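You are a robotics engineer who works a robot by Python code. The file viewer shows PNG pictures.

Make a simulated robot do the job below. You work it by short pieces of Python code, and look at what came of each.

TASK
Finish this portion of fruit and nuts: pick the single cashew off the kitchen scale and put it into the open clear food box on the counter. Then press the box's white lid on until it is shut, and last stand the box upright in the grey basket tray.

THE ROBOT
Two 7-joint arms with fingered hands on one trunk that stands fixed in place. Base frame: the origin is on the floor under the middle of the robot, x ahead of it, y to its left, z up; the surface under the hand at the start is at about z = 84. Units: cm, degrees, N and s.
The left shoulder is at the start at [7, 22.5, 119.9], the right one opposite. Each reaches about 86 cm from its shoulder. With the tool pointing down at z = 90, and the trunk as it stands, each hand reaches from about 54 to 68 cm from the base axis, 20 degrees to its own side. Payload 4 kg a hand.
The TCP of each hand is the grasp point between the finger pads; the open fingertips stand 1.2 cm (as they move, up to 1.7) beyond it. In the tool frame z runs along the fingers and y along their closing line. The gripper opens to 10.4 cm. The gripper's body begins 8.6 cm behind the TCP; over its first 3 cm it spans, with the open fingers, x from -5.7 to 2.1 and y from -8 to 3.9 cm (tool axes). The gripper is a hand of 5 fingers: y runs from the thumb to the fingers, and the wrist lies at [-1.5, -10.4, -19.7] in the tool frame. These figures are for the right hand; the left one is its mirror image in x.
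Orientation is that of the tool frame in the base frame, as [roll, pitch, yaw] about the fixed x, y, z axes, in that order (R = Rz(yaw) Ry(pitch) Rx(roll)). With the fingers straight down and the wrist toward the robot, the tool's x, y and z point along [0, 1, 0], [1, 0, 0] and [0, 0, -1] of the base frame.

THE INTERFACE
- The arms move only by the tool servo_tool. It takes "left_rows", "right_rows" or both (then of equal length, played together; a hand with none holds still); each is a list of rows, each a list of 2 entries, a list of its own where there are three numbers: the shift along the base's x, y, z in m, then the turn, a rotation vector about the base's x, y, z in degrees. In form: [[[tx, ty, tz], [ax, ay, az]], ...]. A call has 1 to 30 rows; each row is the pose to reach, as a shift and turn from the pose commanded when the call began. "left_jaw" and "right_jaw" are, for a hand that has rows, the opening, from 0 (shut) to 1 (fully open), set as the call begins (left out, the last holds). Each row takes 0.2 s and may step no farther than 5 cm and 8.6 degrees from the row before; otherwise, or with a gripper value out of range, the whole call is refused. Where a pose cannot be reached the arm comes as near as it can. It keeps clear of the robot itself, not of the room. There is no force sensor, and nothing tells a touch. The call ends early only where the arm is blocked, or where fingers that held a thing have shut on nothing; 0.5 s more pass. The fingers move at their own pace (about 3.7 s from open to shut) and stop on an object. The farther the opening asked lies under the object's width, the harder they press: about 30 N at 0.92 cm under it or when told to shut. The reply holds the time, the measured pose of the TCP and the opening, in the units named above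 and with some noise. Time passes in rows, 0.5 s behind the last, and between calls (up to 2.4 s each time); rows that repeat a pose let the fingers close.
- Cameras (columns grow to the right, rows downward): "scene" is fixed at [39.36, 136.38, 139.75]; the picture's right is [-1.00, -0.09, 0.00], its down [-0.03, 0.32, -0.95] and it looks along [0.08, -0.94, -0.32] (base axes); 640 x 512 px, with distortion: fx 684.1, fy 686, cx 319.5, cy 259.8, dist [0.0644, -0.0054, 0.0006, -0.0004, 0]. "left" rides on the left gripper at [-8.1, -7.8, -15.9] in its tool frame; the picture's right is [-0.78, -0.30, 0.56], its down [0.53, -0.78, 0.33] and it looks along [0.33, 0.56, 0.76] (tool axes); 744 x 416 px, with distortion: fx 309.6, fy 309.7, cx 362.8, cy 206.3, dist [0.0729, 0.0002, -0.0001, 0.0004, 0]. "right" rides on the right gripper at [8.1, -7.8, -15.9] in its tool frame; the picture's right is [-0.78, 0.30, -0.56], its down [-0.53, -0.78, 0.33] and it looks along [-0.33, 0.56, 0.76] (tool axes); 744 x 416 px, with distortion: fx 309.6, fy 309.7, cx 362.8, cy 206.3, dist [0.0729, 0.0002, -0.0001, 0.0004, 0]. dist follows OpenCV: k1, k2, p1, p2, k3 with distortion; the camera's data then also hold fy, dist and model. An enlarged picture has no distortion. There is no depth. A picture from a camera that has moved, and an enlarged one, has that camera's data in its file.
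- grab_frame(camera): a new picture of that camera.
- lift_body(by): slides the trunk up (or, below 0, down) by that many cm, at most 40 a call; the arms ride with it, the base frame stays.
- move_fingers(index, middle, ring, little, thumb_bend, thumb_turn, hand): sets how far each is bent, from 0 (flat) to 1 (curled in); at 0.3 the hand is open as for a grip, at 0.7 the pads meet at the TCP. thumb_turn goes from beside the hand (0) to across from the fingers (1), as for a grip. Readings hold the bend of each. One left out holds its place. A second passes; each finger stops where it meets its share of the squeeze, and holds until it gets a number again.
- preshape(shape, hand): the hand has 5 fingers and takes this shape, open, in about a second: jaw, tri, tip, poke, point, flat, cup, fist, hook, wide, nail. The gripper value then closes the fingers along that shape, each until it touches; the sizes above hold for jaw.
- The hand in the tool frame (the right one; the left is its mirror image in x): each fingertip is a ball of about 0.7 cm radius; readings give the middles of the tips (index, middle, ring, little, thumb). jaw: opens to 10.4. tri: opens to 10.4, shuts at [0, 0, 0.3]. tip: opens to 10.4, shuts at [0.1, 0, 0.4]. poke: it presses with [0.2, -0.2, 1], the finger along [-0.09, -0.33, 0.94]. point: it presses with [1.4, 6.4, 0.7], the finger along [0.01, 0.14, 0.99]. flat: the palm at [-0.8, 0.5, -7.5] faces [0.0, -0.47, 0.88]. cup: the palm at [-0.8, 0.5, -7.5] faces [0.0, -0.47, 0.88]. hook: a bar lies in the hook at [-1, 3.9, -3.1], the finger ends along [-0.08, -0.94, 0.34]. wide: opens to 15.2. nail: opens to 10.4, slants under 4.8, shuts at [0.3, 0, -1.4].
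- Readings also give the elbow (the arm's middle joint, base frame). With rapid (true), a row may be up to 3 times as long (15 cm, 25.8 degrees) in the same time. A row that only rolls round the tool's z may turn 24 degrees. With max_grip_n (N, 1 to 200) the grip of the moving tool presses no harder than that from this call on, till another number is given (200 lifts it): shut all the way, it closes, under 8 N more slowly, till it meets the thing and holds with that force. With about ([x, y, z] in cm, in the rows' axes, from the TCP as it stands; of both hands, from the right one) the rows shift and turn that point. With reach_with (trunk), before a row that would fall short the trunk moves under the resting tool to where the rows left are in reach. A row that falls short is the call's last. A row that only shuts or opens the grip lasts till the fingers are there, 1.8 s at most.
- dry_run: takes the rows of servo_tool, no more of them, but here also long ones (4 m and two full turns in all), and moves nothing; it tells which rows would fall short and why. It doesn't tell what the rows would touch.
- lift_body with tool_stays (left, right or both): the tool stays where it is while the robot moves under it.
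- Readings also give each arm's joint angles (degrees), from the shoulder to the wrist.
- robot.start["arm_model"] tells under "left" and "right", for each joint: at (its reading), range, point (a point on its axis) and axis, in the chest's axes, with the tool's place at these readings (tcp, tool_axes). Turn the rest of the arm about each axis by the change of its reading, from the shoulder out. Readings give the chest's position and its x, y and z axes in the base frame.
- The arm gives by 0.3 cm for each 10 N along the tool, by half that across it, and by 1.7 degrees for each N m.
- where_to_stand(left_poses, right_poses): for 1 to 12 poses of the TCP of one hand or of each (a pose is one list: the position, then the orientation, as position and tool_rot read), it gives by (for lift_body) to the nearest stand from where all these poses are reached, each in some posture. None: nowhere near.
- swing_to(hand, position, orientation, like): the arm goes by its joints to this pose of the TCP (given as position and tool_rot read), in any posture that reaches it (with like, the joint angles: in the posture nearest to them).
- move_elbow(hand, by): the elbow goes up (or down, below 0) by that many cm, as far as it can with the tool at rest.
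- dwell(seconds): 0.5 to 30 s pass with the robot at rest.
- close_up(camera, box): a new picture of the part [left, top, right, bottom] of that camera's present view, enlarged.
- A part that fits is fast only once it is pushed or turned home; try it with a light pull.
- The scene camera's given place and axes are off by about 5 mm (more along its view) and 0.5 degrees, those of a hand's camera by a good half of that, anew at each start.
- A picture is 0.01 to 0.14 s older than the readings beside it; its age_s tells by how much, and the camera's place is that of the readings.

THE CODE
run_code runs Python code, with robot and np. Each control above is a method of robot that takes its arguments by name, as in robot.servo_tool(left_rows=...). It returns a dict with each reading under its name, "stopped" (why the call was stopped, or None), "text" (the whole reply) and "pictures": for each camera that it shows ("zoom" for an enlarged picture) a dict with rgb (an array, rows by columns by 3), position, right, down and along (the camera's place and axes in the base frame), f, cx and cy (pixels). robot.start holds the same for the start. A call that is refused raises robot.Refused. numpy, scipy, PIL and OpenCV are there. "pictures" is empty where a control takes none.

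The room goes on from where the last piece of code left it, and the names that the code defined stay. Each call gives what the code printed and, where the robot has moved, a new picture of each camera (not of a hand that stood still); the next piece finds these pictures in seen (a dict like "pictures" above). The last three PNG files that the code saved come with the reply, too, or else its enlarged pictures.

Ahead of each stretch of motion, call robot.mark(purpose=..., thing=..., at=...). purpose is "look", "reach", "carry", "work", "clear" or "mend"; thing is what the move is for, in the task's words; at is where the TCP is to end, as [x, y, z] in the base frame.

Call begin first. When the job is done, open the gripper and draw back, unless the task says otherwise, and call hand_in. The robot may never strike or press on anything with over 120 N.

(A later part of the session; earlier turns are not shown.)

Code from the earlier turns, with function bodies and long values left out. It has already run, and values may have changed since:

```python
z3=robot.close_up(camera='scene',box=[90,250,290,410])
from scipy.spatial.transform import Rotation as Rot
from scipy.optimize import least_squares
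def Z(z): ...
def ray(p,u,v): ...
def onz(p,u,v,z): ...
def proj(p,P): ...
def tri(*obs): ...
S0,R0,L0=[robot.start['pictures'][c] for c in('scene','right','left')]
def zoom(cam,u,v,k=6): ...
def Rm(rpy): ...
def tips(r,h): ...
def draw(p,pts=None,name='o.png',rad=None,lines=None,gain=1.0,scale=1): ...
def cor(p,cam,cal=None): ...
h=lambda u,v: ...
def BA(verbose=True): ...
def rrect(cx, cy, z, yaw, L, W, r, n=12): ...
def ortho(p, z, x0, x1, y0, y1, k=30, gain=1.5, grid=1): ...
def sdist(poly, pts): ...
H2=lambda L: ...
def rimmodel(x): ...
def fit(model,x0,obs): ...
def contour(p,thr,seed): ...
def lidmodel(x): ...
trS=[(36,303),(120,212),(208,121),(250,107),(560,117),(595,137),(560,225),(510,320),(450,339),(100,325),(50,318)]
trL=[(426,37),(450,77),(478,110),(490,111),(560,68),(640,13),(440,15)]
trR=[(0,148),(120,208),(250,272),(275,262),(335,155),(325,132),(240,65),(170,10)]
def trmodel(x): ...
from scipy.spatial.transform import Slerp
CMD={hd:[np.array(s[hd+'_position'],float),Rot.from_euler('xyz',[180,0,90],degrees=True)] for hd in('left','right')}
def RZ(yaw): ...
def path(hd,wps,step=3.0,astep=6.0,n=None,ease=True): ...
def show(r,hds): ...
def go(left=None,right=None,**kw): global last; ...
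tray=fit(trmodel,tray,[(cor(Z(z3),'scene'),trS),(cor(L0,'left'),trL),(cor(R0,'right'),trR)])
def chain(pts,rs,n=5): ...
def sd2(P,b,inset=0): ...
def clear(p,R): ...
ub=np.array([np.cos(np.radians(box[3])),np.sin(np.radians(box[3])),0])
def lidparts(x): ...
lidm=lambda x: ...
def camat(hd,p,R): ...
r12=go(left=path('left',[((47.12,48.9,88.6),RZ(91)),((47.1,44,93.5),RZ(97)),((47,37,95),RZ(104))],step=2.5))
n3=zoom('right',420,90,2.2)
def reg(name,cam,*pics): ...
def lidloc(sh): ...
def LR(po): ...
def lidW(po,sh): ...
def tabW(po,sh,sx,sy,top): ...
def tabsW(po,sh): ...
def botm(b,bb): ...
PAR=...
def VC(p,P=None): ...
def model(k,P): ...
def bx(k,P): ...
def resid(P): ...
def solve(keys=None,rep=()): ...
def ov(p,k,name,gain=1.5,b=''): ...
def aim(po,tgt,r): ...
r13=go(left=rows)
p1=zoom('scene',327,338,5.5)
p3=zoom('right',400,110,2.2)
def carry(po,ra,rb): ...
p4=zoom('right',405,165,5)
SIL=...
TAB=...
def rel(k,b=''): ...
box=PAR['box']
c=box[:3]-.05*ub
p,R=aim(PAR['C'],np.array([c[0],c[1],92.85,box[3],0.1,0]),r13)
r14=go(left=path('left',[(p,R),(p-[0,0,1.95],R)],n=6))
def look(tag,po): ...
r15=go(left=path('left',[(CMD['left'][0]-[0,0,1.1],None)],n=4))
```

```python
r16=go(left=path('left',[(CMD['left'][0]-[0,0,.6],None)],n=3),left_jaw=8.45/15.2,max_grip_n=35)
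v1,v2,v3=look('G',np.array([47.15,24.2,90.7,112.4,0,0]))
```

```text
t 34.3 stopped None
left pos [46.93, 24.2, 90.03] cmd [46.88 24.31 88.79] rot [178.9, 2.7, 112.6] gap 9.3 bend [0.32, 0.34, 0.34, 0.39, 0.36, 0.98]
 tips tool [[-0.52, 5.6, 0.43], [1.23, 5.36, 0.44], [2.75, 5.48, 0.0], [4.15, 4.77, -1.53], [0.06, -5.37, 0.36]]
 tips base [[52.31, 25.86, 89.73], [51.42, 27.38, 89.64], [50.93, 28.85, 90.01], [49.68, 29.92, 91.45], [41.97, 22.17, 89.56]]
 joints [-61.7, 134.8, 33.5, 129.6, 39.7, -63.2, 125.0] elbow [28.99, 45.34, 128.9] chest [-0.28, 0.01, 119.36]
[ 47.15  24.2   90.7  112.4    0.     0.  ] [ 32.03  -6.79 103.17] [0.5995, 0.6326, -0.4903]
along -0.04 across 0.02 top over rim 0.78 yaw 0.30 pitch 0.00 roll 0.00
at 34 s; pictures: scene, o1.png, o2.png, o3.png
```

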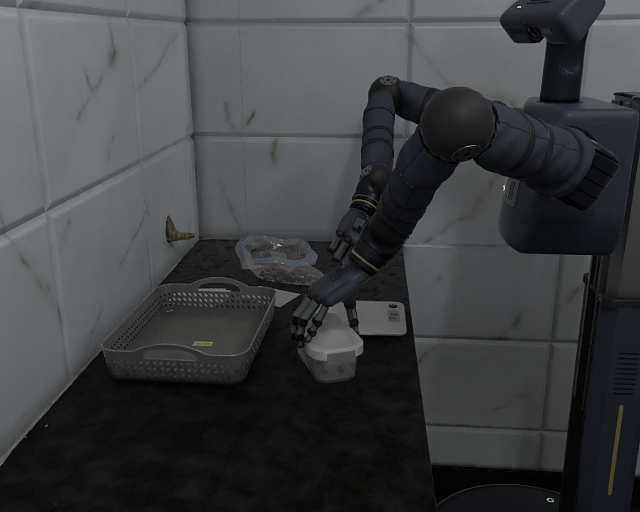

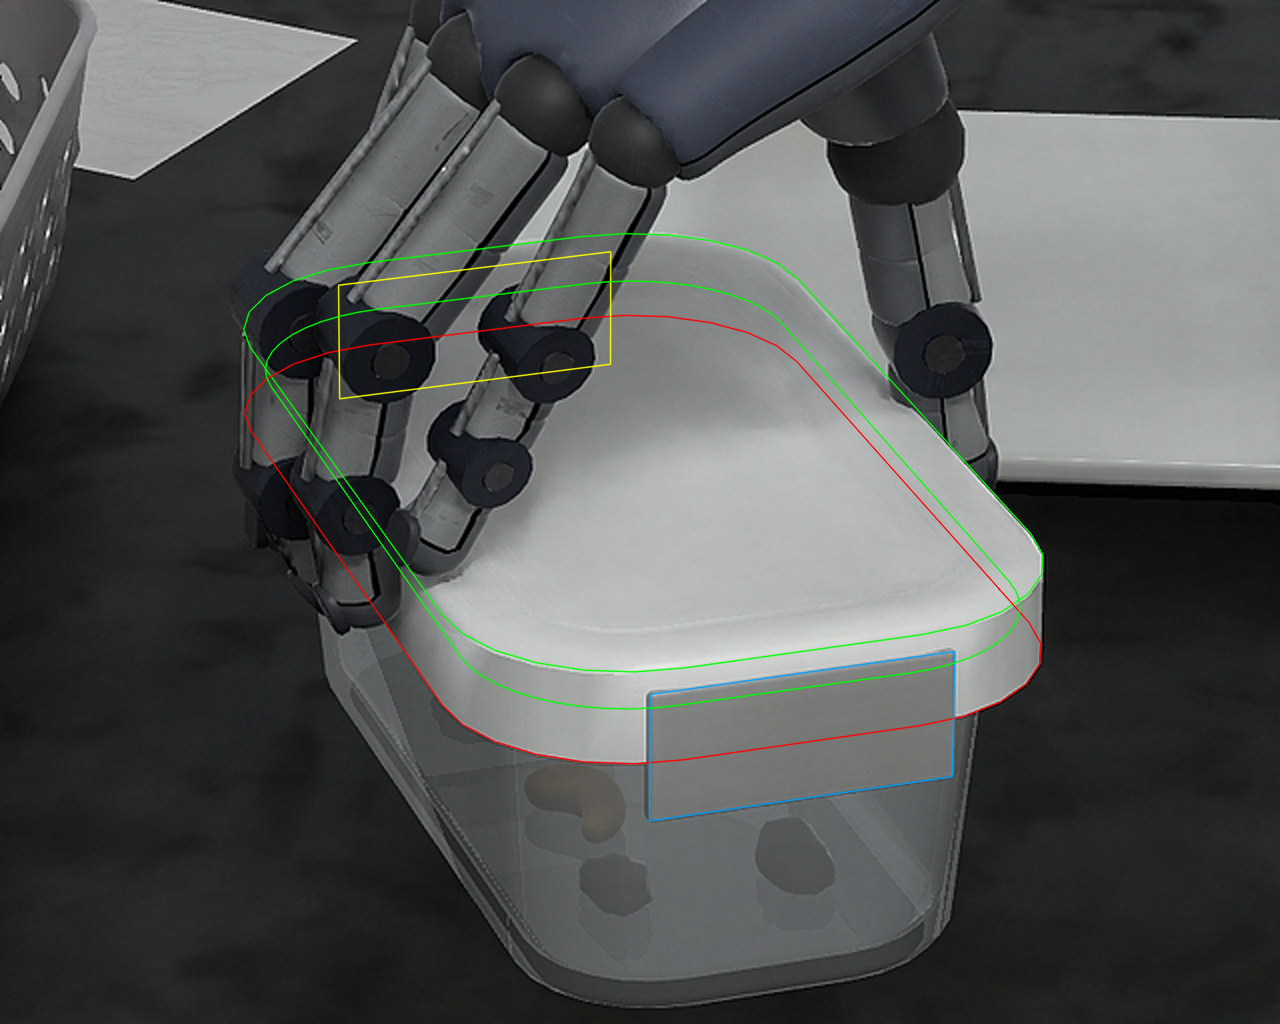

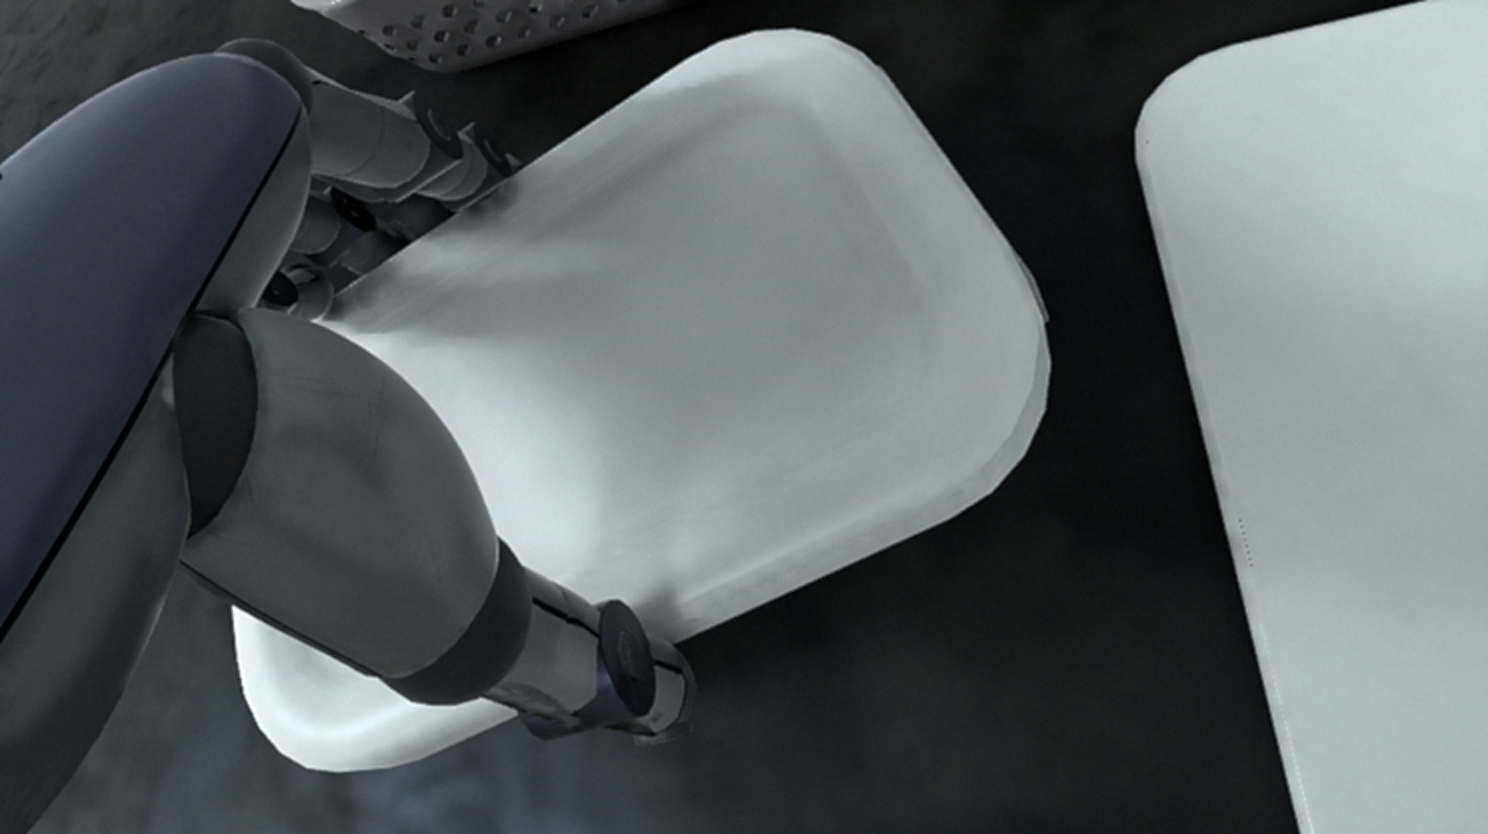

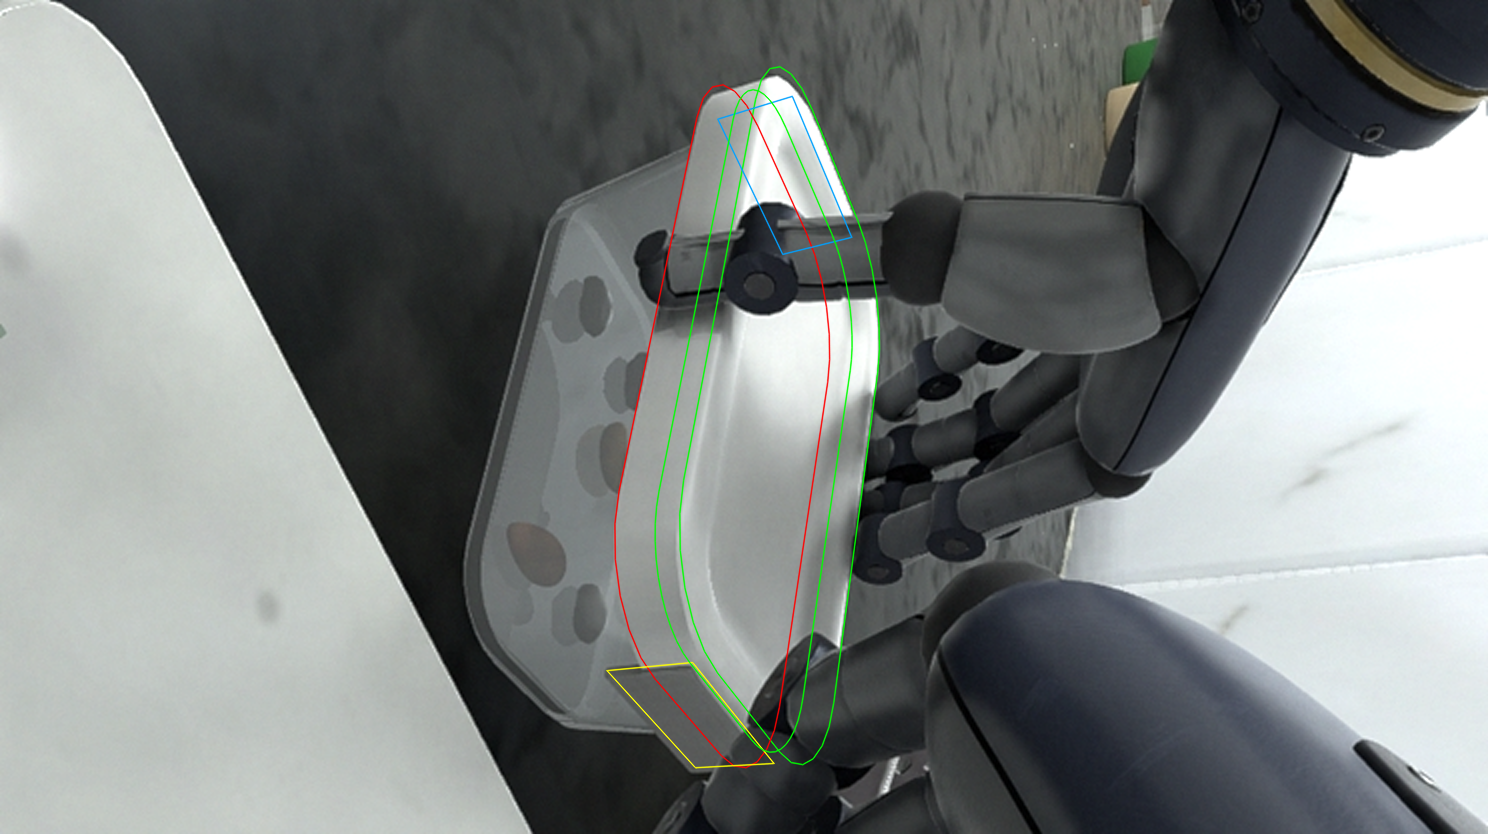

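```python
robot.mark(purpose='work',thing='white lid',at=[46.9,24.3,91.3])
r17=go(left=path('left',[(CMD['left'][0]+[0,0,2.5],None)],n=4))
w1,w2,w3=look('H',np.array([47.15,24.2,90.7+r17['left_position'][2]-90.1,112.4,0,0]))
draw(w1,name='o1.png',gain=1.4,scale=2);draw(w3,name='o3.png',gain=1.7,scale=2)
```

```text
t 35.6 stopped None
left pos [46.8, 24.37, 91.43] cmd [46.88 24.31 91.29] rot [179.5, 2.5, 112.6] gap 9.38 bend [0.32, 0.33, 0.33, 0.39, 0.36, 0.98]
 tips tool [[-0.44, 5.59, 0.45], [1.1, 5.45, 0.42], [2.75, 5.48, 0.0], [4.15, 4.77, -1.53], [0.01, -5.32, 0.32]]
 tips base [[52.14, 26.1, 91.05], [51.42, 27.47, 91.01], [50.8, 29.01, 91.36], [49.57, 30.09, 92.82], [41.89, 22.32, 91.06]]
 joints [-58.5, 134.0, 33.6, 130.8, 43.3, -63.1, 122.7] elbow [28.12, 45.74, 130.06] chest [0.06, 0.02, 119.31]
[ 47.15  24.2   92.03 112.4    0.     0.  ] [ 32.17  -6.73 103.27] [0.5964, 0.6331, -0.4935]
along -0.04 across 0.02 top over rim 2.11 yaw 0.30 pitch 0.00 roll 0.00
at 36 s; pictures: scene, left, o2.png, o1.png, o3.png
```

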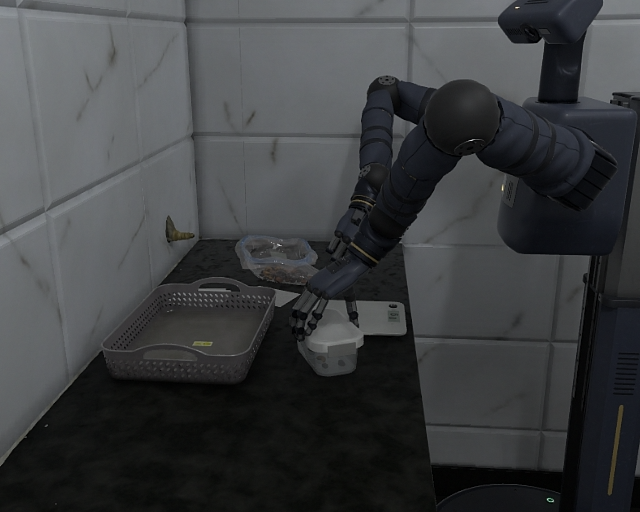

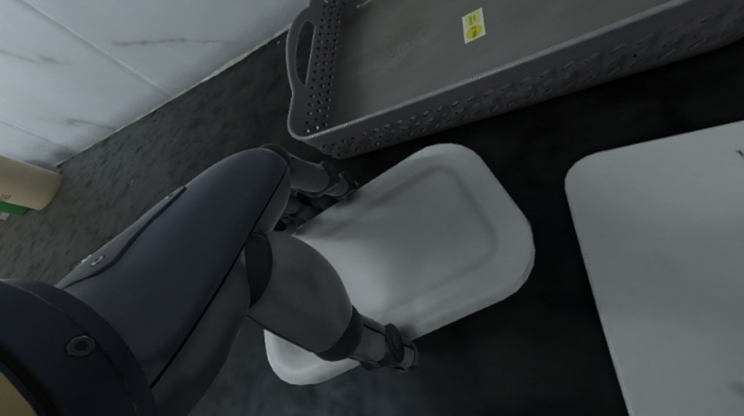

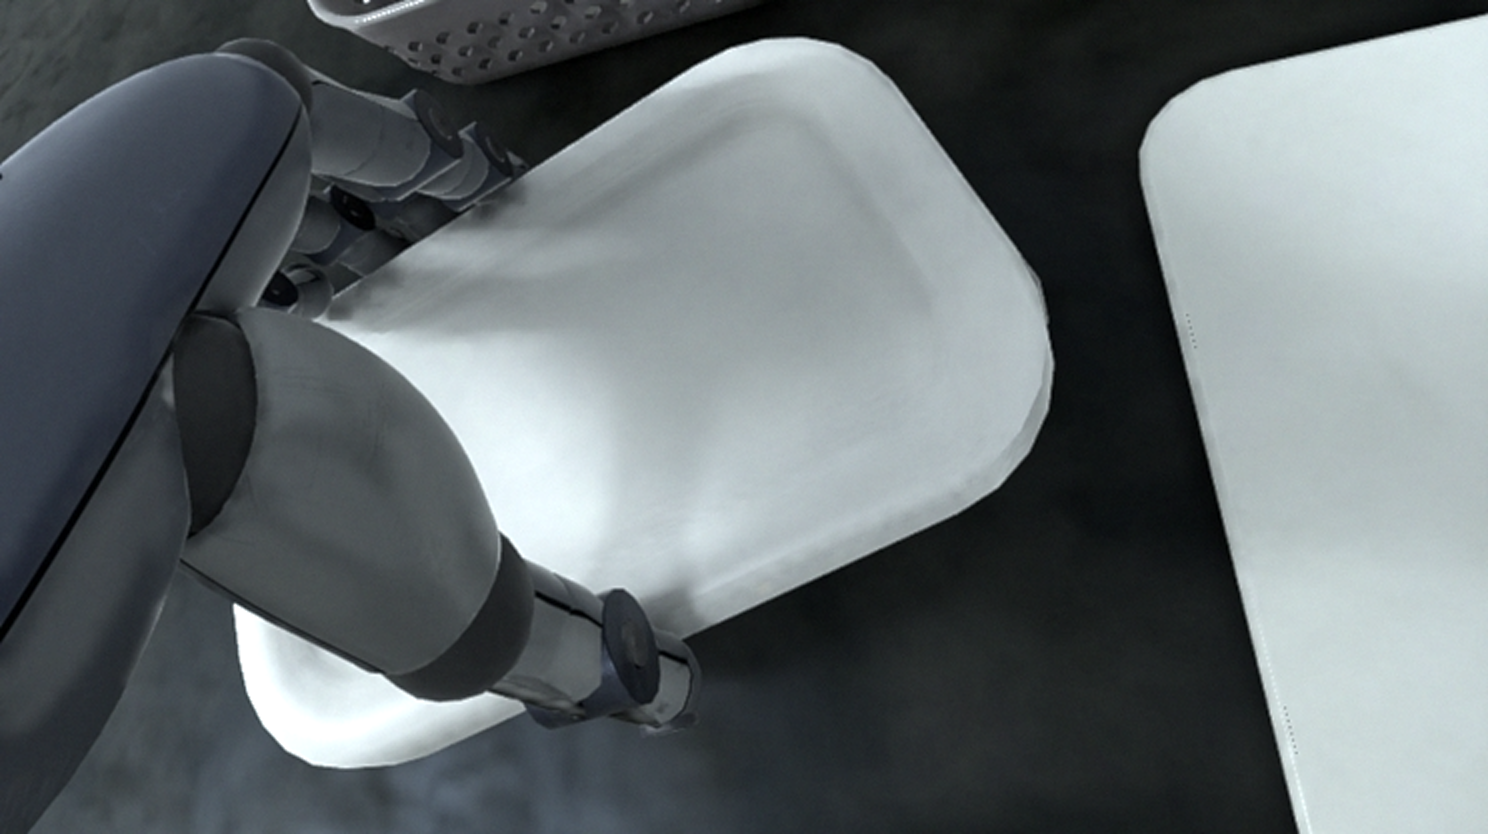

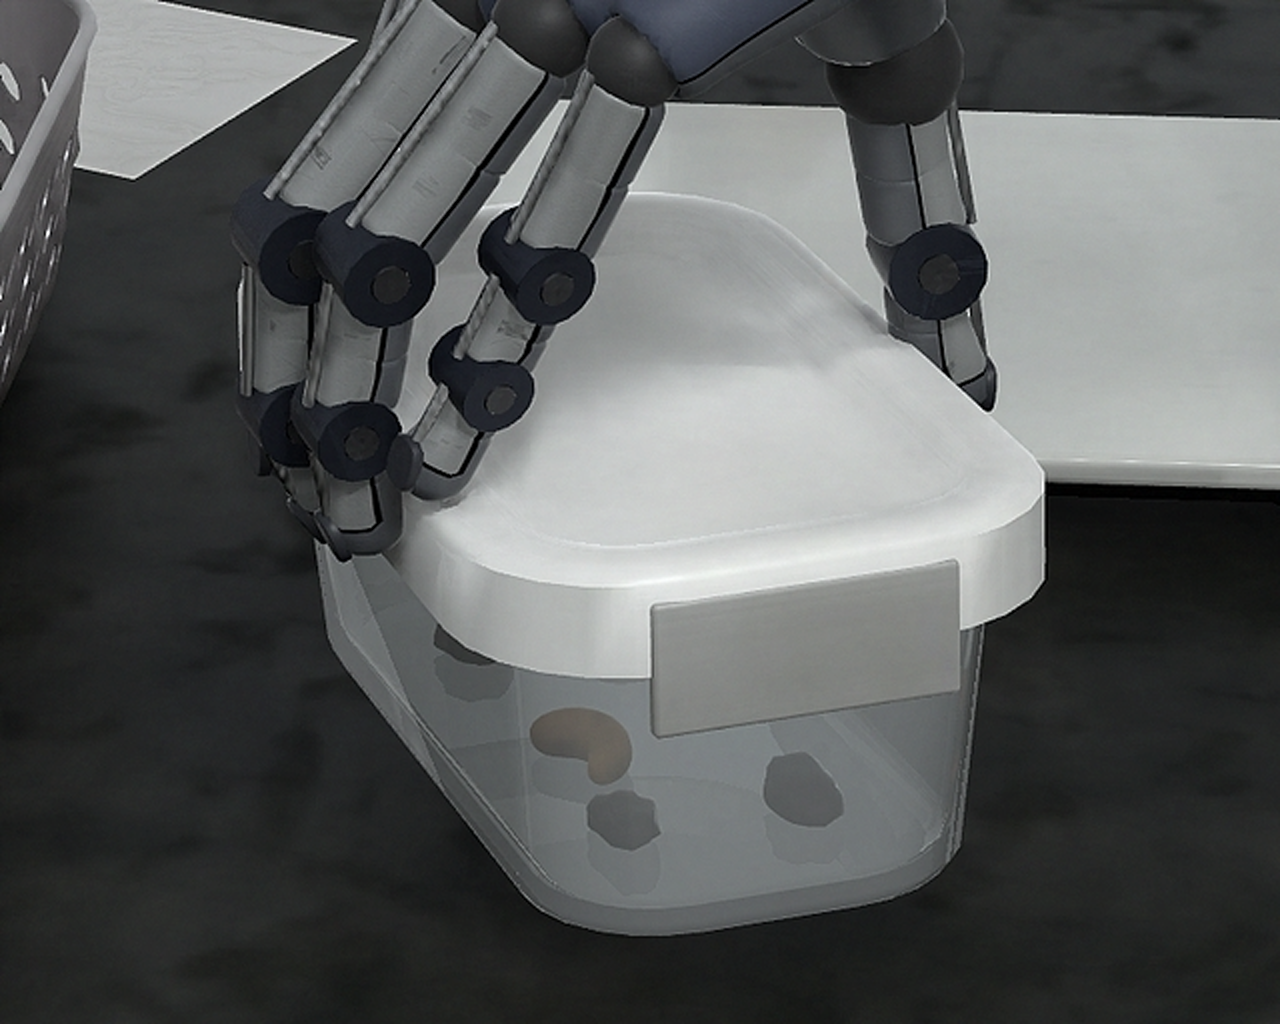

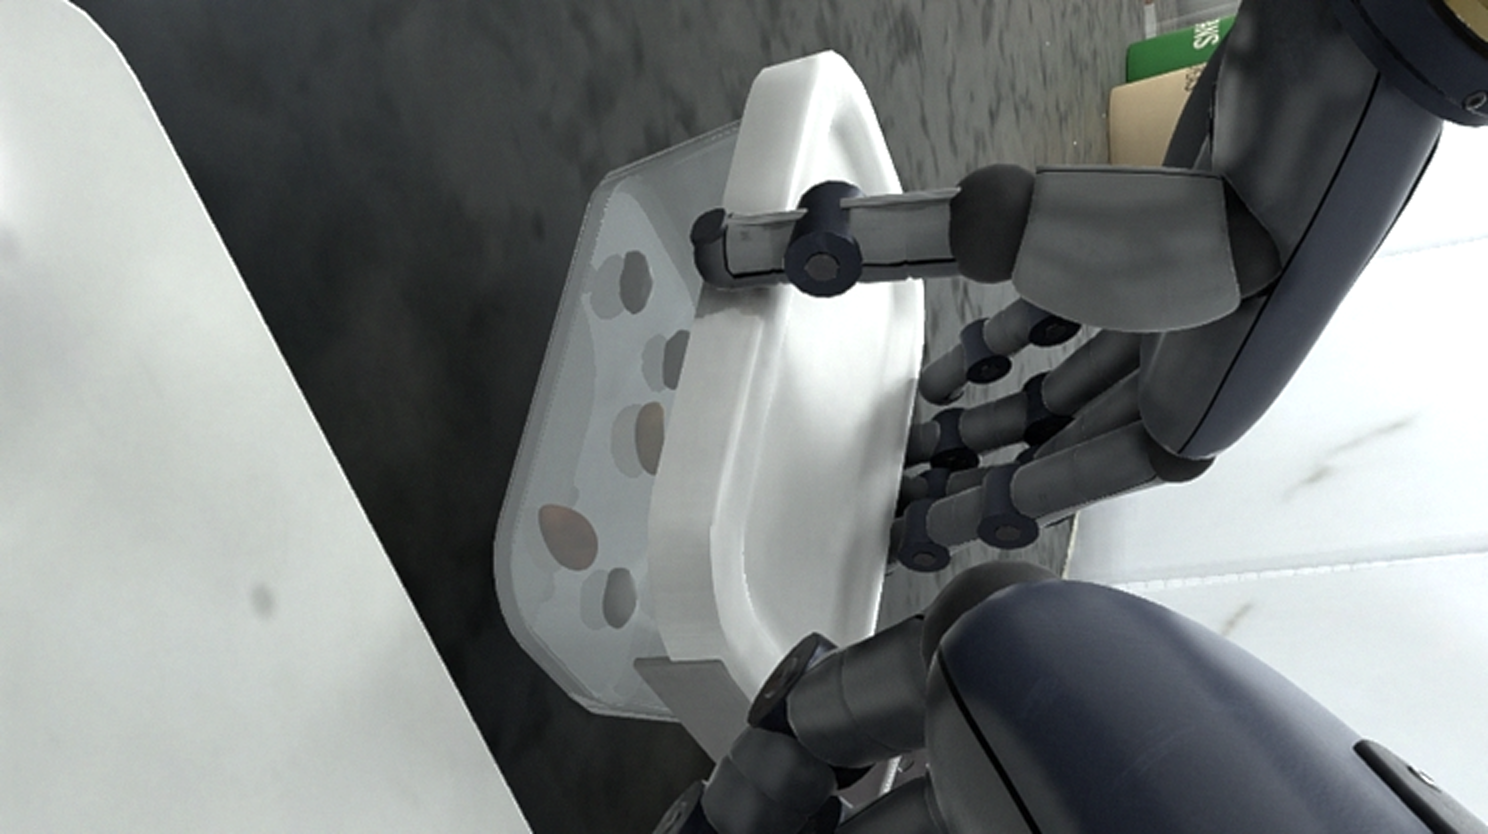

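```python
def fitshut(sil,tab,bot,x0):
    b0=np.r_[0,0,0,0,PAR['box'][4:]];bb=PAR['bot'].copy();bb[0]=0;BL=botm(b0,bb)
    def res(x):
        r=[];M=np.vstack(lidW(x[:6],PAR['sh']));Bm=LR(x).apply(BL-[0,0,x[6]])+x[:3]
        for MM,obs in((M,sil),(Bm,bot)):
            for q,pts in obs: r.append(sdist(proj(q,MM),pts)/q['f']*((MM.mean(0)-q['position'])@q['along'])/.05)
        for q,w,uv in tab: r.append(proj(q,tabW(x[:6],PAR['sh'],*w))[0]-uv)
        return np.concatenate(r)
    o=least_squares(lambda d:res(x0+d),np.zeros(7));print(x0+o.x,'rms',np.sqrt(np.mean(o.fun**2)));return x0+o.x
qs=VC(w1);qr=cor(w3,'right',{'right':PAR['right']+PAR['R9']})
sH=fitshut([(qs,H2([(490,205),(660,192),(720,200),(775,222),(860,303),(1000,427),(1044,490),(1045,560),(1030,600),(995,619),(630,679),(570,674),(510,663),(465,640),(420,597)])),
 (qr,H2([(830,51),(795,60),(764,69),(750,95),(730,180),(690,340),(668,420),(650,520),(652,580),(668,645),(855,76),(878,130),(895,175),(923,300),(921,355),(895,520),(878,610)]))],
 [(qs,(1,-1,1),h(657,606)),(qs,(1,1,1),h(959,561)),(qs,(1,-1,0),h(658,738)),(qs,(1,1,0),h(959,689)),(qr,(-1,1,0),h(635,667)),(qr,(-1,1,1),h(720,660))],
 [(qs,H2([(335,650),(430,775),(530,897),(580,926),(650,937),(800,917),(910,890),(948,863)])),(qr,H2([(590,200),(560,300),(515,455),(495,560),(502,610),(540,665),(590,711)]))],np.r_[PAR['H'],6.8])
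print('pressed: lid top over box base',90.7-PAR['bot'][0])
print('tray floor',[PAR['f_l%d'%i] for i in(1,2,3,4)])
tray=fit(trmodel,tray,[(VC(Z(z3)),trS),(VC(L0),trL),(VC(R0),trR)])
for tx,ty,yaw in((71.3,19,90),(70.5,20,90),(69.5,20,90),(71,19,100)):
    p,R=aim(sH[:6],np.array([tx,ty,84.1+6.8,yaw,0,0]),r17)
    rows=path('left',[(CMD['left'][0]+[1.5,0,6],None),((CMD['left'][0]+p)/2*[1,1,0]+[0,0,99.8],Slerp([0,1],Rot.concatenate([CMD['left'][1],R]))(.5)),(p+[-1.5,0,7],R),(p,R)])
    print(p,R.as_euler('xyz',degrees=True),len(rows),robot.dry_run(left_rows=rows)['text'])
```

```text
[ 47.16  24.29  91.83 112.96  -2.69   0.5    6.81] rms 0.8193041879680041
pressed: lid top over box base 6.808795176789587
tray floor [array([69.55, 18.5 , 84.06]), array([69.57, 16.64, 84.04]), array([73.15, 18.51, 84.07]), array([73.19, 16.64, 84.05])]
[71.87 17.99 90.07 88.59 33.43 26.08  3.63] rms 0.109
[71.09 19.14 90.35] [179.18   5.39  89.75] 15 left hand would fall short: row 11, 12, 13, 14, 15 (row 11: joint 1, 2 at its end (1 is at the shoulder); short by 1.7 cm and 1.0 degrees; another posture of the arm reaches the last pose; with reach_with the robot looks for a place from which the rows are in reach)
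left fingertips at the last pose, as now bent (base frame): [[76.7, 18.5, 90.2], [76.7, 20.2, 90.0], [76.7, 22.0, 90.3], [75.9, 23.5, 91.6], [65.8, 19.2, 90.1]]
[70.29 20.14 90.35] [179.18   5.39  89.75] 15 left hand would fall short: row 11, 12, 13, 14, 15 (row 11: joint 1, 2 at its end (1 is at the shoulder); short by 0.5 cm and 0.0 degrees; another posture of the arm reaches the last pose; with reach_with the robot looks for a place from which the rows are in reach)
left fingertips at the last pose, as now bent (base frame): [[75.9, 19.5, 90.2], [75.9, 21.2, 90.0], [75.9, 23.0, 90.3], [75.1, 24.5, 91.6], [65.0, 20.2, 90.1]]
[69.29 20.14 90.35] [179.18   5.39  89.75] 15 left hand would fall short: row 12, 13, 14, 15 (row 12: joint 1, 2 at its end (1 is at the shoulder); short by 1.2 cm and 0.0 degrees; another posture of the arm reaches the last pose; with reach_with the robot looks for a place from which the rows are in reach)
left fingertips at the last pose, as now bent (base frame): [[74.9, 19.5, 90.2], [74.9, 21.2, 90.0], [74.9, 23.0, 90.3], [74.1, 24.5, 91.6], [64.0, 20.2, 90.1]]
[70.76 19.08 90.35] [179.18   5.39  99.75] 15 left hand would fall short: row 11, 12, 13, 14, 15 (row 11: joint 1, 2 at its end (1 is at the shoulder); short by 2.3 cm and 1.0 degrees; another posture of the arm reaches the last pose; with reach_with the robot looks for a place from which the rows are in reach)
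left fingertips at the last pose, as now bent (base frame): [[76.4, 19.5, 90.2], [76.1, 21.1, 90.0], [75.8, 22.8, 90.3], [74.8, 24.2, 91.6], [65.6, 18.2, 90.1]]
at 36 s; pictures: scene
```

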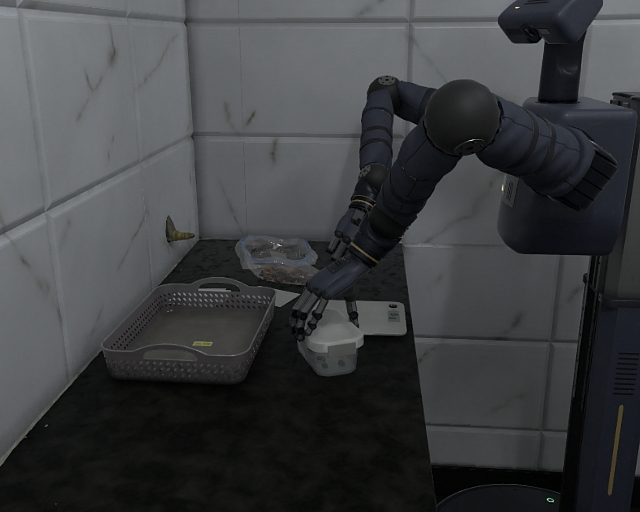

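```python
for tx,ty,yaw in((68.5,21,89),(68,21,89),(68,22,89),(67.5,21,89),(67.5,22,89),(68,21,80),(68,22,100)):
    p,R=aim(sH[:6],np.array([tx,ty,84.1+6.8,yaw,0,0]),r17)
    rows=path('left',[(CMD['left'][0]+[1.5,0,6],None),((CMD['left'][0]+p)/2*[1,1,0]+[0,0,99.8],Slerp([0,1],Rot.concatenate([CMD['left'][1],R]))(.5)),(p+[-1,0,7.5],R),(p-[0,0,.3],R)])
    print(tx,ty,yaw,len(rows),robot.dry_run(left_rows=rows)['text'].split('\n')[0][:170])
```

```text
68.5 21 89 15 left hand would fall short: row 13, 14, 15 (row 13: joint 1, 2 at its end (1 is at the shoulder); short by 1.9 cm and 0.0 degrees; another posture of the arm reaches the 
68 21 89 14 left hand would fall short: row 12, 13, 14 (row 12: joint 1, 2 at its end (1 is at the shoulder); short by 1.0 cm and 0.0 degrees; another posture of the arm reaches the 
68 22 89 14 left hand would fall short: row 13, 14 (row 13: joint 1, 2 at its end (1 is at the shoulder); short by 2.4 cm and 0.0 degrees; another posture of the arm reaches the last
67.5 21 89 14 left hand would fall short: row 12, 13, 14 (row 12: joint 1, 2 at its end (1 is at the shoulder); short by 0.5 cm and 0.0 degrees; another posture of the arm reaches the 
67.5 22 89 14 left hand would fall short: row 13, 14 (row 13: joint 1, 2 at its end (1 is at the shoulder); short by 1.9 cm and 0.0 degrees; another posture of the arm reaches the last
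68 21 80 14 left hand would fall short: row 12, 13, 14 (row 12: joint 1, 2 at its end (1 is at the shoulder); short by 0.8 cm and 0.0 degrees; another posture of the arm reaches the 
68 22 100 14 left hand would fall short: row 12, 13, 14 (row 12: joint 1, 2 at its end (1 is at the shoulder); short by 1.2 cm and 0.0 degrees; another posture of the arm reaches the
at 36 s; pictures: scene
```

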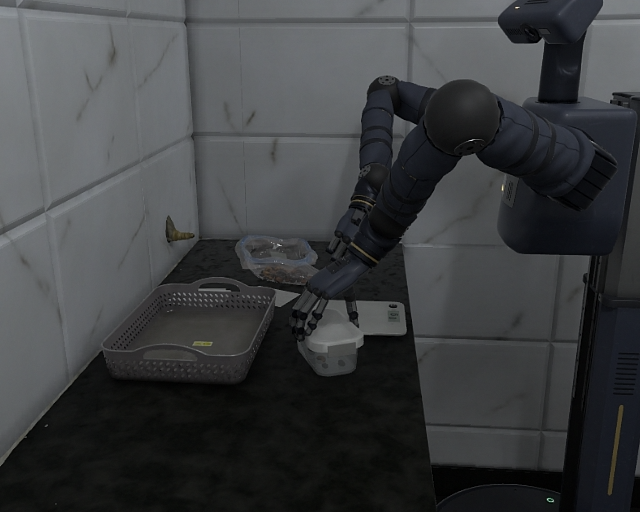

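```python
def carryrows(tx,ty,yaw,dz,n=16):
    p,R=aim(sH[:6],np.array([tx,ty,84.05+6.81,yaw,0,0]),r17);c=CMD['left'][0];S=Slerp([0,1],Rot.concatenate([CMD['left'][1],R]))
    return path('left',[(c+[1.2,0,5.5],S(.15)),([54,23.8,99.7],S(.5)),(p+[0,0,dz],R)],n=n),p,R
rr=path('right',[((43,-10,110),RZ(165)*Rot.from_euler('y',-18,degrees=True))],n=16)
for tx,ty,yaw in((68,22,89),(68,22.8,89),(67.7,23,89)):
  for dz in(9.5,8,6.5,5):
    rows,p,R=carryrows(tx,ty,yaw,dz)
    print(tx,ty,yaw,dz,robot.dry_run(left_rows=rows,right_rows=rr)['text'].split('\n')[0][:170])
rows,p,R=carryrows(68,22.8,89,9.5)
b0=np.r_[0,0,0,0,PAR['box'][4:]];bb=PAR['bot'].copy();bb[0]=0;Bm=LR(sH).apply(botm(b0,bb)-[0,0,6.81])+sH[:3];tc=np.array(r17['left_position'])
for d,v in rows:
    Q=Rot.from_rotvec(v,degrees=True).apply(Bm-tc)+tc+np.array(d)*100;print(Q[:,0].min().round(1),Q[:,0].max().round(1),Q[:,2].min().round(1))
```

```text
68 22 89 9.5 right hand would fall short: row 12, 13, 14, 15, 16 (row 12: joint 3, 7 at its end (1 is at the shoulder); short by 1.2 cm and 1.0 degrees; another posture of the arm rea
68 22 89 8 right hand would fall short: row 12, 13, 14, 15, 16 (row 12: joint 3, 7 at its end (1 is at the shoulder); short by 1.2 cm and 1.0 degrees; another posture of the arm rea
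68 22 89 6.5 right hand would fall short: row 12, 13, 14, 15, 16 (row 12: joint 3, 7 at its end (1 is at the shoulder); short by 1.2 cm and 1.0 degrees; another posture of the arm rea
68 22 89 5 right hand would fall short: row 12, 13, 14, 15, 16 (row 12: joint 3, 7 at its end (1 is at the shoulder); short by 1.2 cm and 1.0 degrees; another posture of the arm rea
68 22.8 89 9.5 right hand would fall short: row 12, 13, 14, 15, 16 (row 12: joint 3, 7 at its end (1 is at the shoulder); short by 1.2 cm and 1.0 degrees; another posture of the arm rea
68 22.8 89 8 right hand would fall short: row 12, 13, 14, 15, 16 (row 12: joint 3, 7 at its end (1 is at the shoulder); short by 1.2 cm and 1.0 degrees; another posture of the arm rea
68 22.8 89 6.5 right hand would fall short: row 12, 13, 14, 15, 16 (row 12: joint 3, 7 at its end (1 is at the shoulder); short by 1.2 cm and 1.0 degrees; another posture of the arm rea
68 22.8 89 5 right hand would fall short: row 12, 13, 14, 15, 16 (row 12: joint 3, 7 at its end (1 is at the shoulder); short by 1.2 cm and 1.0 degrees; another posture of the arm rea
67.7 23 89 9.5 right hand would fall short: row 12, 13, 14, 15, 16 (row 12: joint 3, 7 at its end (1 is at the shoulder); short by 1.2 cm and 1.0 degrees; another posture of the arm rea
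67.7 23 89 8 right hand would fall short: row 12, 13, 14, 15, 16 (row 12: joint 3, 7 at its end (1 is at the shoulder); short by 1.2 cm and 1.0 degrees; another posture of the arm rea
67.7 23 89 6.5 right hand would fall short: row 12, 13, 14, 15, 16 (row 12: joint 3, 7 at its end (1 is at the shoulder); short by 1.2 cm and 1.0 degrees; another posture of the arm rea
67.7 23 89 5 right hand would fall short: row 12, 13, 14, 15, 16 (row 12: joint 3, 7 at its end (1 is at the shoulder); short by 1.2 cm and 1.0 degrees; another posture of the arm rea
41.6 52.5 85.8
41.8 52.6 87.2
42.2 52.9 88.7
42.9 53.3 90.0
43.9 54.1 91.2
45.9 55.7 92.3
48.2 57.6 93.1
50.4 59.4 93.3
52.5 61.2 93.3
54.6 63.0 93.4
56.7 64.7 93.4
58.6 66.4 93.5
60.4 68.0 93.5
62.0 69.4 93.5
63.3 70.7 93.5
64.3 71.7 93.6
at 36 s; pictures: scene
```

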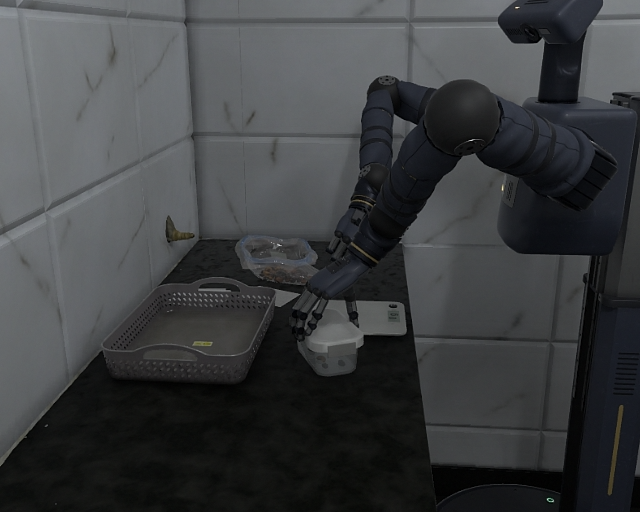

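```python
for pp,yaw,tilt in(((46,-3,107),150,15),((46,-4,107),130,10),((46,-6,107),115,5),((46,0,107),165,25)):
    rr=path('right',[(pp,RZ(yaw)*Rot.from_euler('y',-tilt,degrees=True))],n=16)
    print(pp,yaw,robot.dry_run(right_rows=rr)['text'].split('\n')[0][:170])
for tx,ty,yaw in((68,22,89),(68,22.8,89),(67.7,23,89)):
  for dz in(9.5,8,6.5,5):
    rows,p,R=carryrows(tx,ty,yaw,dz)
    print(tx,ty,yaw,dz,robot.dry_run(left_rows=rows)['text'].split('\n')[0][:130])
```

```text
(46, -3, 107) 150 every row is in reach
(46, -4, 107) 130 every row is in reach
(46, -6, 107) 115 every row is in reach
(46, 0, 107) 165 every row is in reach
68 22 89 9.5 every row is in reach
68 22 89 8 every row is in reach
68 22 89 6.5 every row is in reach
68 22 89 5 every row is in reach
68 22.8 89 9.5 every row is in reach
68 22.8 89 8 every row is in reach
68 22.8 89 6.5 every row is in reach
68 22.8 89 5 every row is in reach
67.7 23 89 9.5 every row is in reach
67.7 23 89 8 every row is in reach
67.7 23 89 6.5 every row is in reach
67.7 23 89 5 every row is in reach
at 36 s; pictures: scene
```

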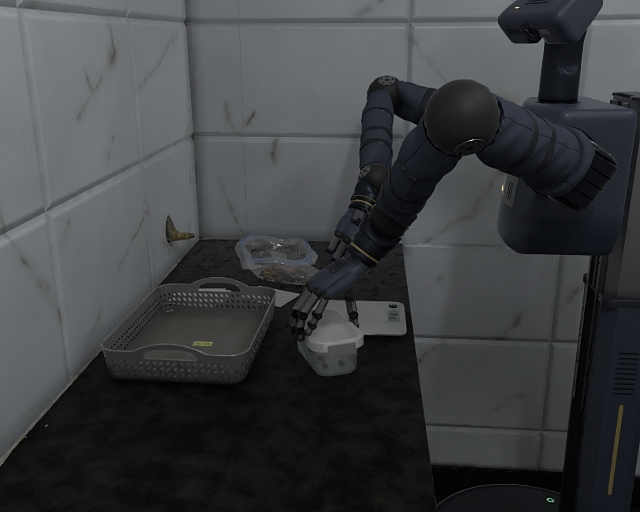

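```python
rows,pT,RT=carryrows(68,22.4,89,9.5)
rr=path('right',[((46,-4,107),RZ(145)*Rot.from_euler('y',-14,degrees=True))],n=16)
t=robot.dry_run(left_rows=rows,right_rows=rr)['text'];print(t)
if t.startswith('every row'):
    robot.mark(purpose='carry',thing='food box',at=pT.round(1).tolist())
    r18=go(left=rows,right=rr,right_jaw=1)
    x1=zoom('scene',212,310,3.6);x2=zoom('left',440,270,1.5)
    draw(x1,name='o1.png',gain=1.4,scale=2);draw(x2,name='o2.png',gain=1.5,scale=2)
```

```text
every row is in reach
left fingertips at the last pose, as now bent (base frame): [[73.4, 21.8, 99.6], [73.4, 23.5, 99.5], [73.4, 25.3, 99.7], [72.7, 26.8, 101.1], [62.6, 22.7, 99.5]]
right fingertips at the last pose, as now bent (base frame): [[46.5, -2.5, 108.2], [45.6, -4.3, 111.9], [46.6, -5.3, 112.9], [47.3, -5.9, 113.9], [44.7, -5.2, 108.4]]
t 39.3 stopped None
left pos [67.87, 22.63, 99.9] cmd [67.79 22.54 99.81] rot [179.0, 5.6, 88.8] gap 9.41 bend [0.32, 0.33, 0.33, 0.39, 0.36, 0.98]
 tips tool [[-0.58, 5.58, 0.31], [1.15, 5.5, 0.43], [2.75, 5.48, 0.0], [4.15, 4.77, -1.53], [0.01, -5.32, 0.32]]
 tips base [[73.44, 21.92, 99.75], [73.4, 23.63, 99.46], [73.41, 25.26, 99.73], [72.7, 26.82, 101.1], [62.56, 22.71, 99.49]]
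 joints [-61.1, 145.5, 41.8, 84.0, 90.9, -32.2, 53.2] elbow [32.09, 39.91, 131.53] chest [0.04, -0.0, 119.31]
right pos [46.22, -4.25, 107.06] cmd [ 46.  -4. 107.] rot [180.0, 13.8, 145.2] gap 9.93 bend [0.31, 0.93, 0.95, 0.96, 0.33, 0.97]
 tips tool [[0.07, 5.72, 0.19], [-0.89, -0.42, -4.76], [-2.52, -0.69, -5.45], [-3.58, -0.76, -6.28], [-0.05, -6.02, 0.22]]
 tips base [[49.47, 0.46, 106.86], [45.76, -4.44, 111.89], [46.77, -5.47, 112.95], [47.41, -6.0, 114.01], [42.87, -9.25, 106.86]]
 joints [126.9, 34.4, -116.0, 124.4, -101.8, 46.1, -141.3] elbow [30.1, -39.67, 135.67] chest [0.04, -0.0, 119.31]
at 39 s; pictures: scene, right, left, o1.png, o2.png
```

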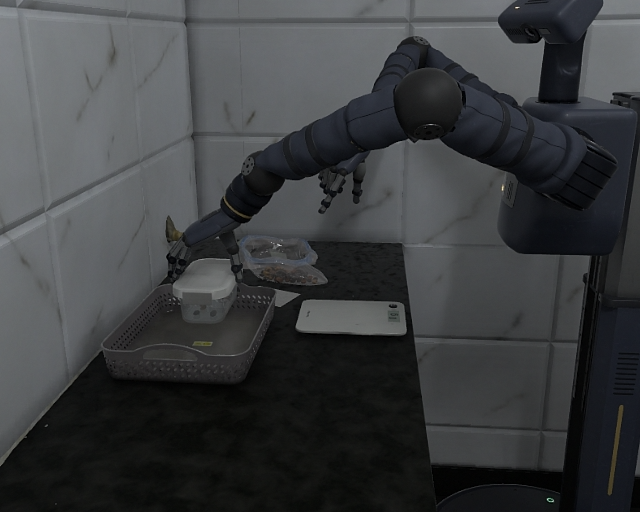

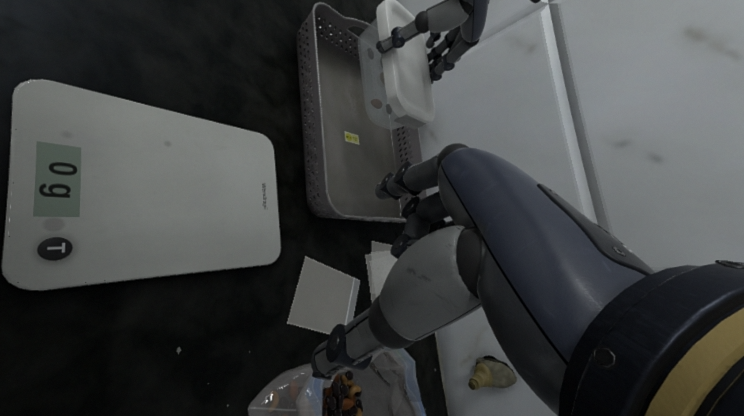

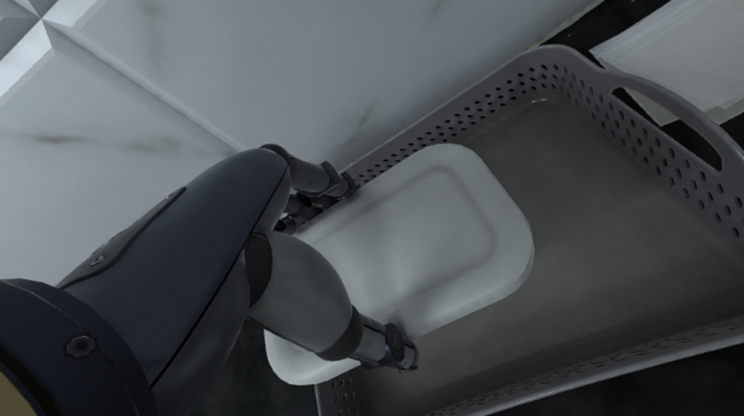

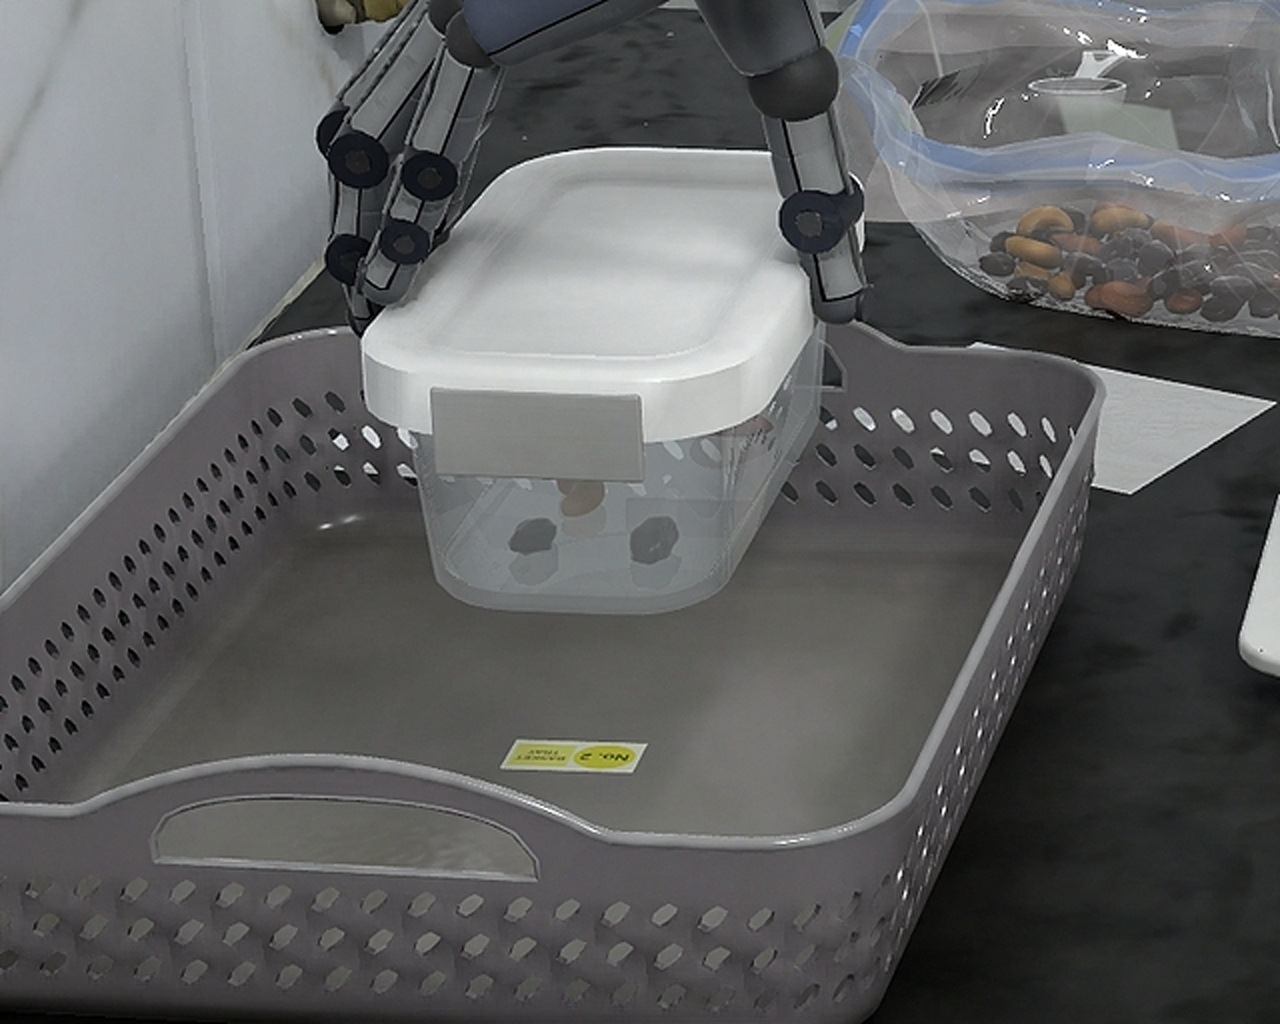

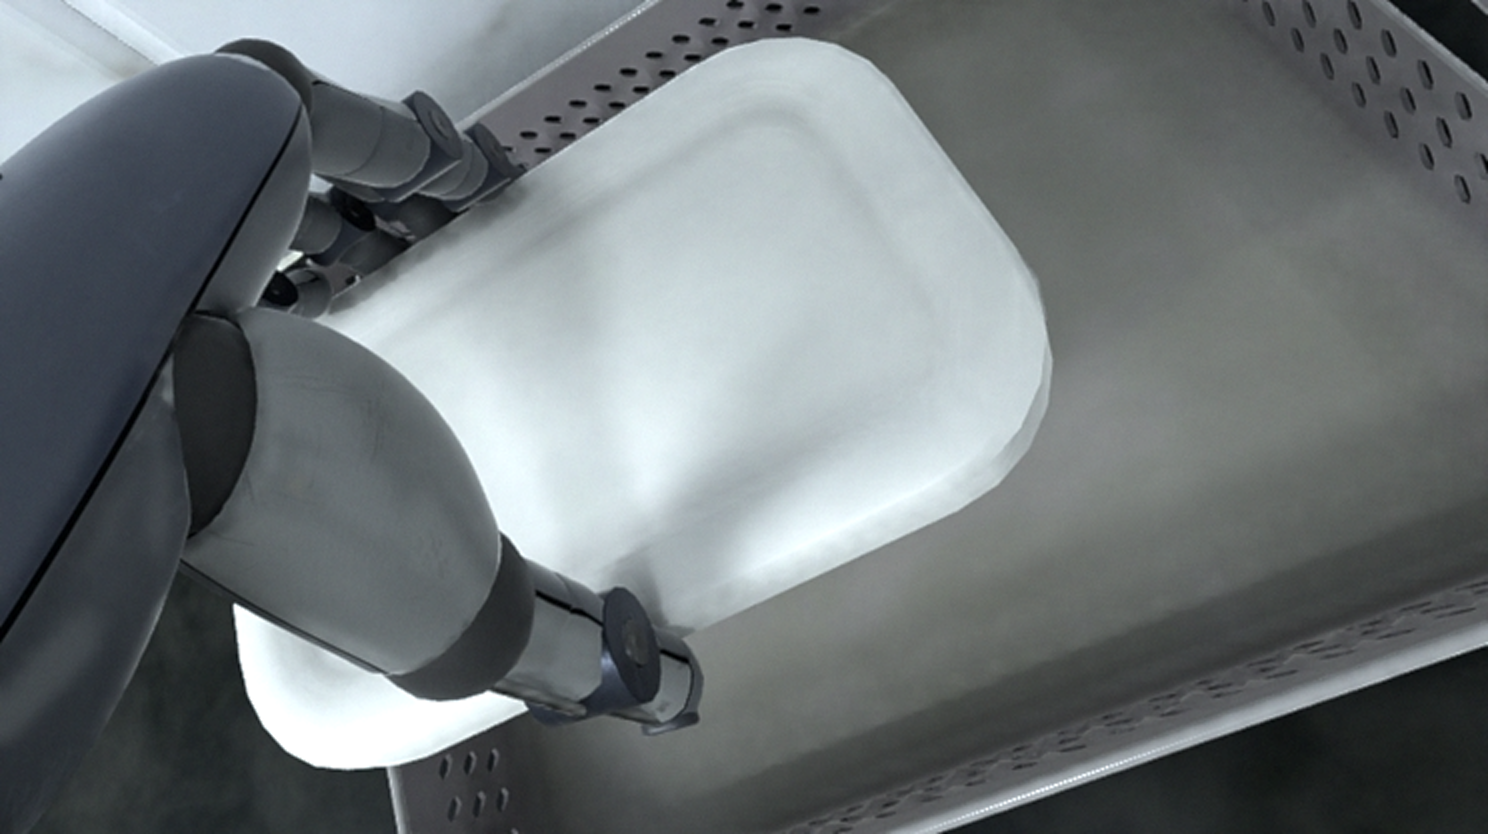

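```python
PAR['I']=carry(sH[:6],r17,r18);print(PAR['I'],'base at',PAR['I'][2]-6.81)
reg('S','scene',S0,x1);x3=zoom('right',400,80,2.5)
draw(VC(x1),name='o1.png',lines=lidW(PAR['I'],PAR['sh'])[1:]+tabsW(PAR['I'],PAR['sh'])+[rrect(*tray)],gain=1.3,scale=2)
draw(cor(x3,'right',PAR),name='o2.png',lines=lidW(PAR['I'],PAR['sh'])[1:]+tabsW(PAR['I'],PAR['sh'])+[rrect(*tray)],gain=1.6,scale=2)
```

```text
[ 68.17  22.43 100.31  89.2    0.41   0.03] base at 93.49980066880221
at 40 s; pictures: o1.png, o2.png
```

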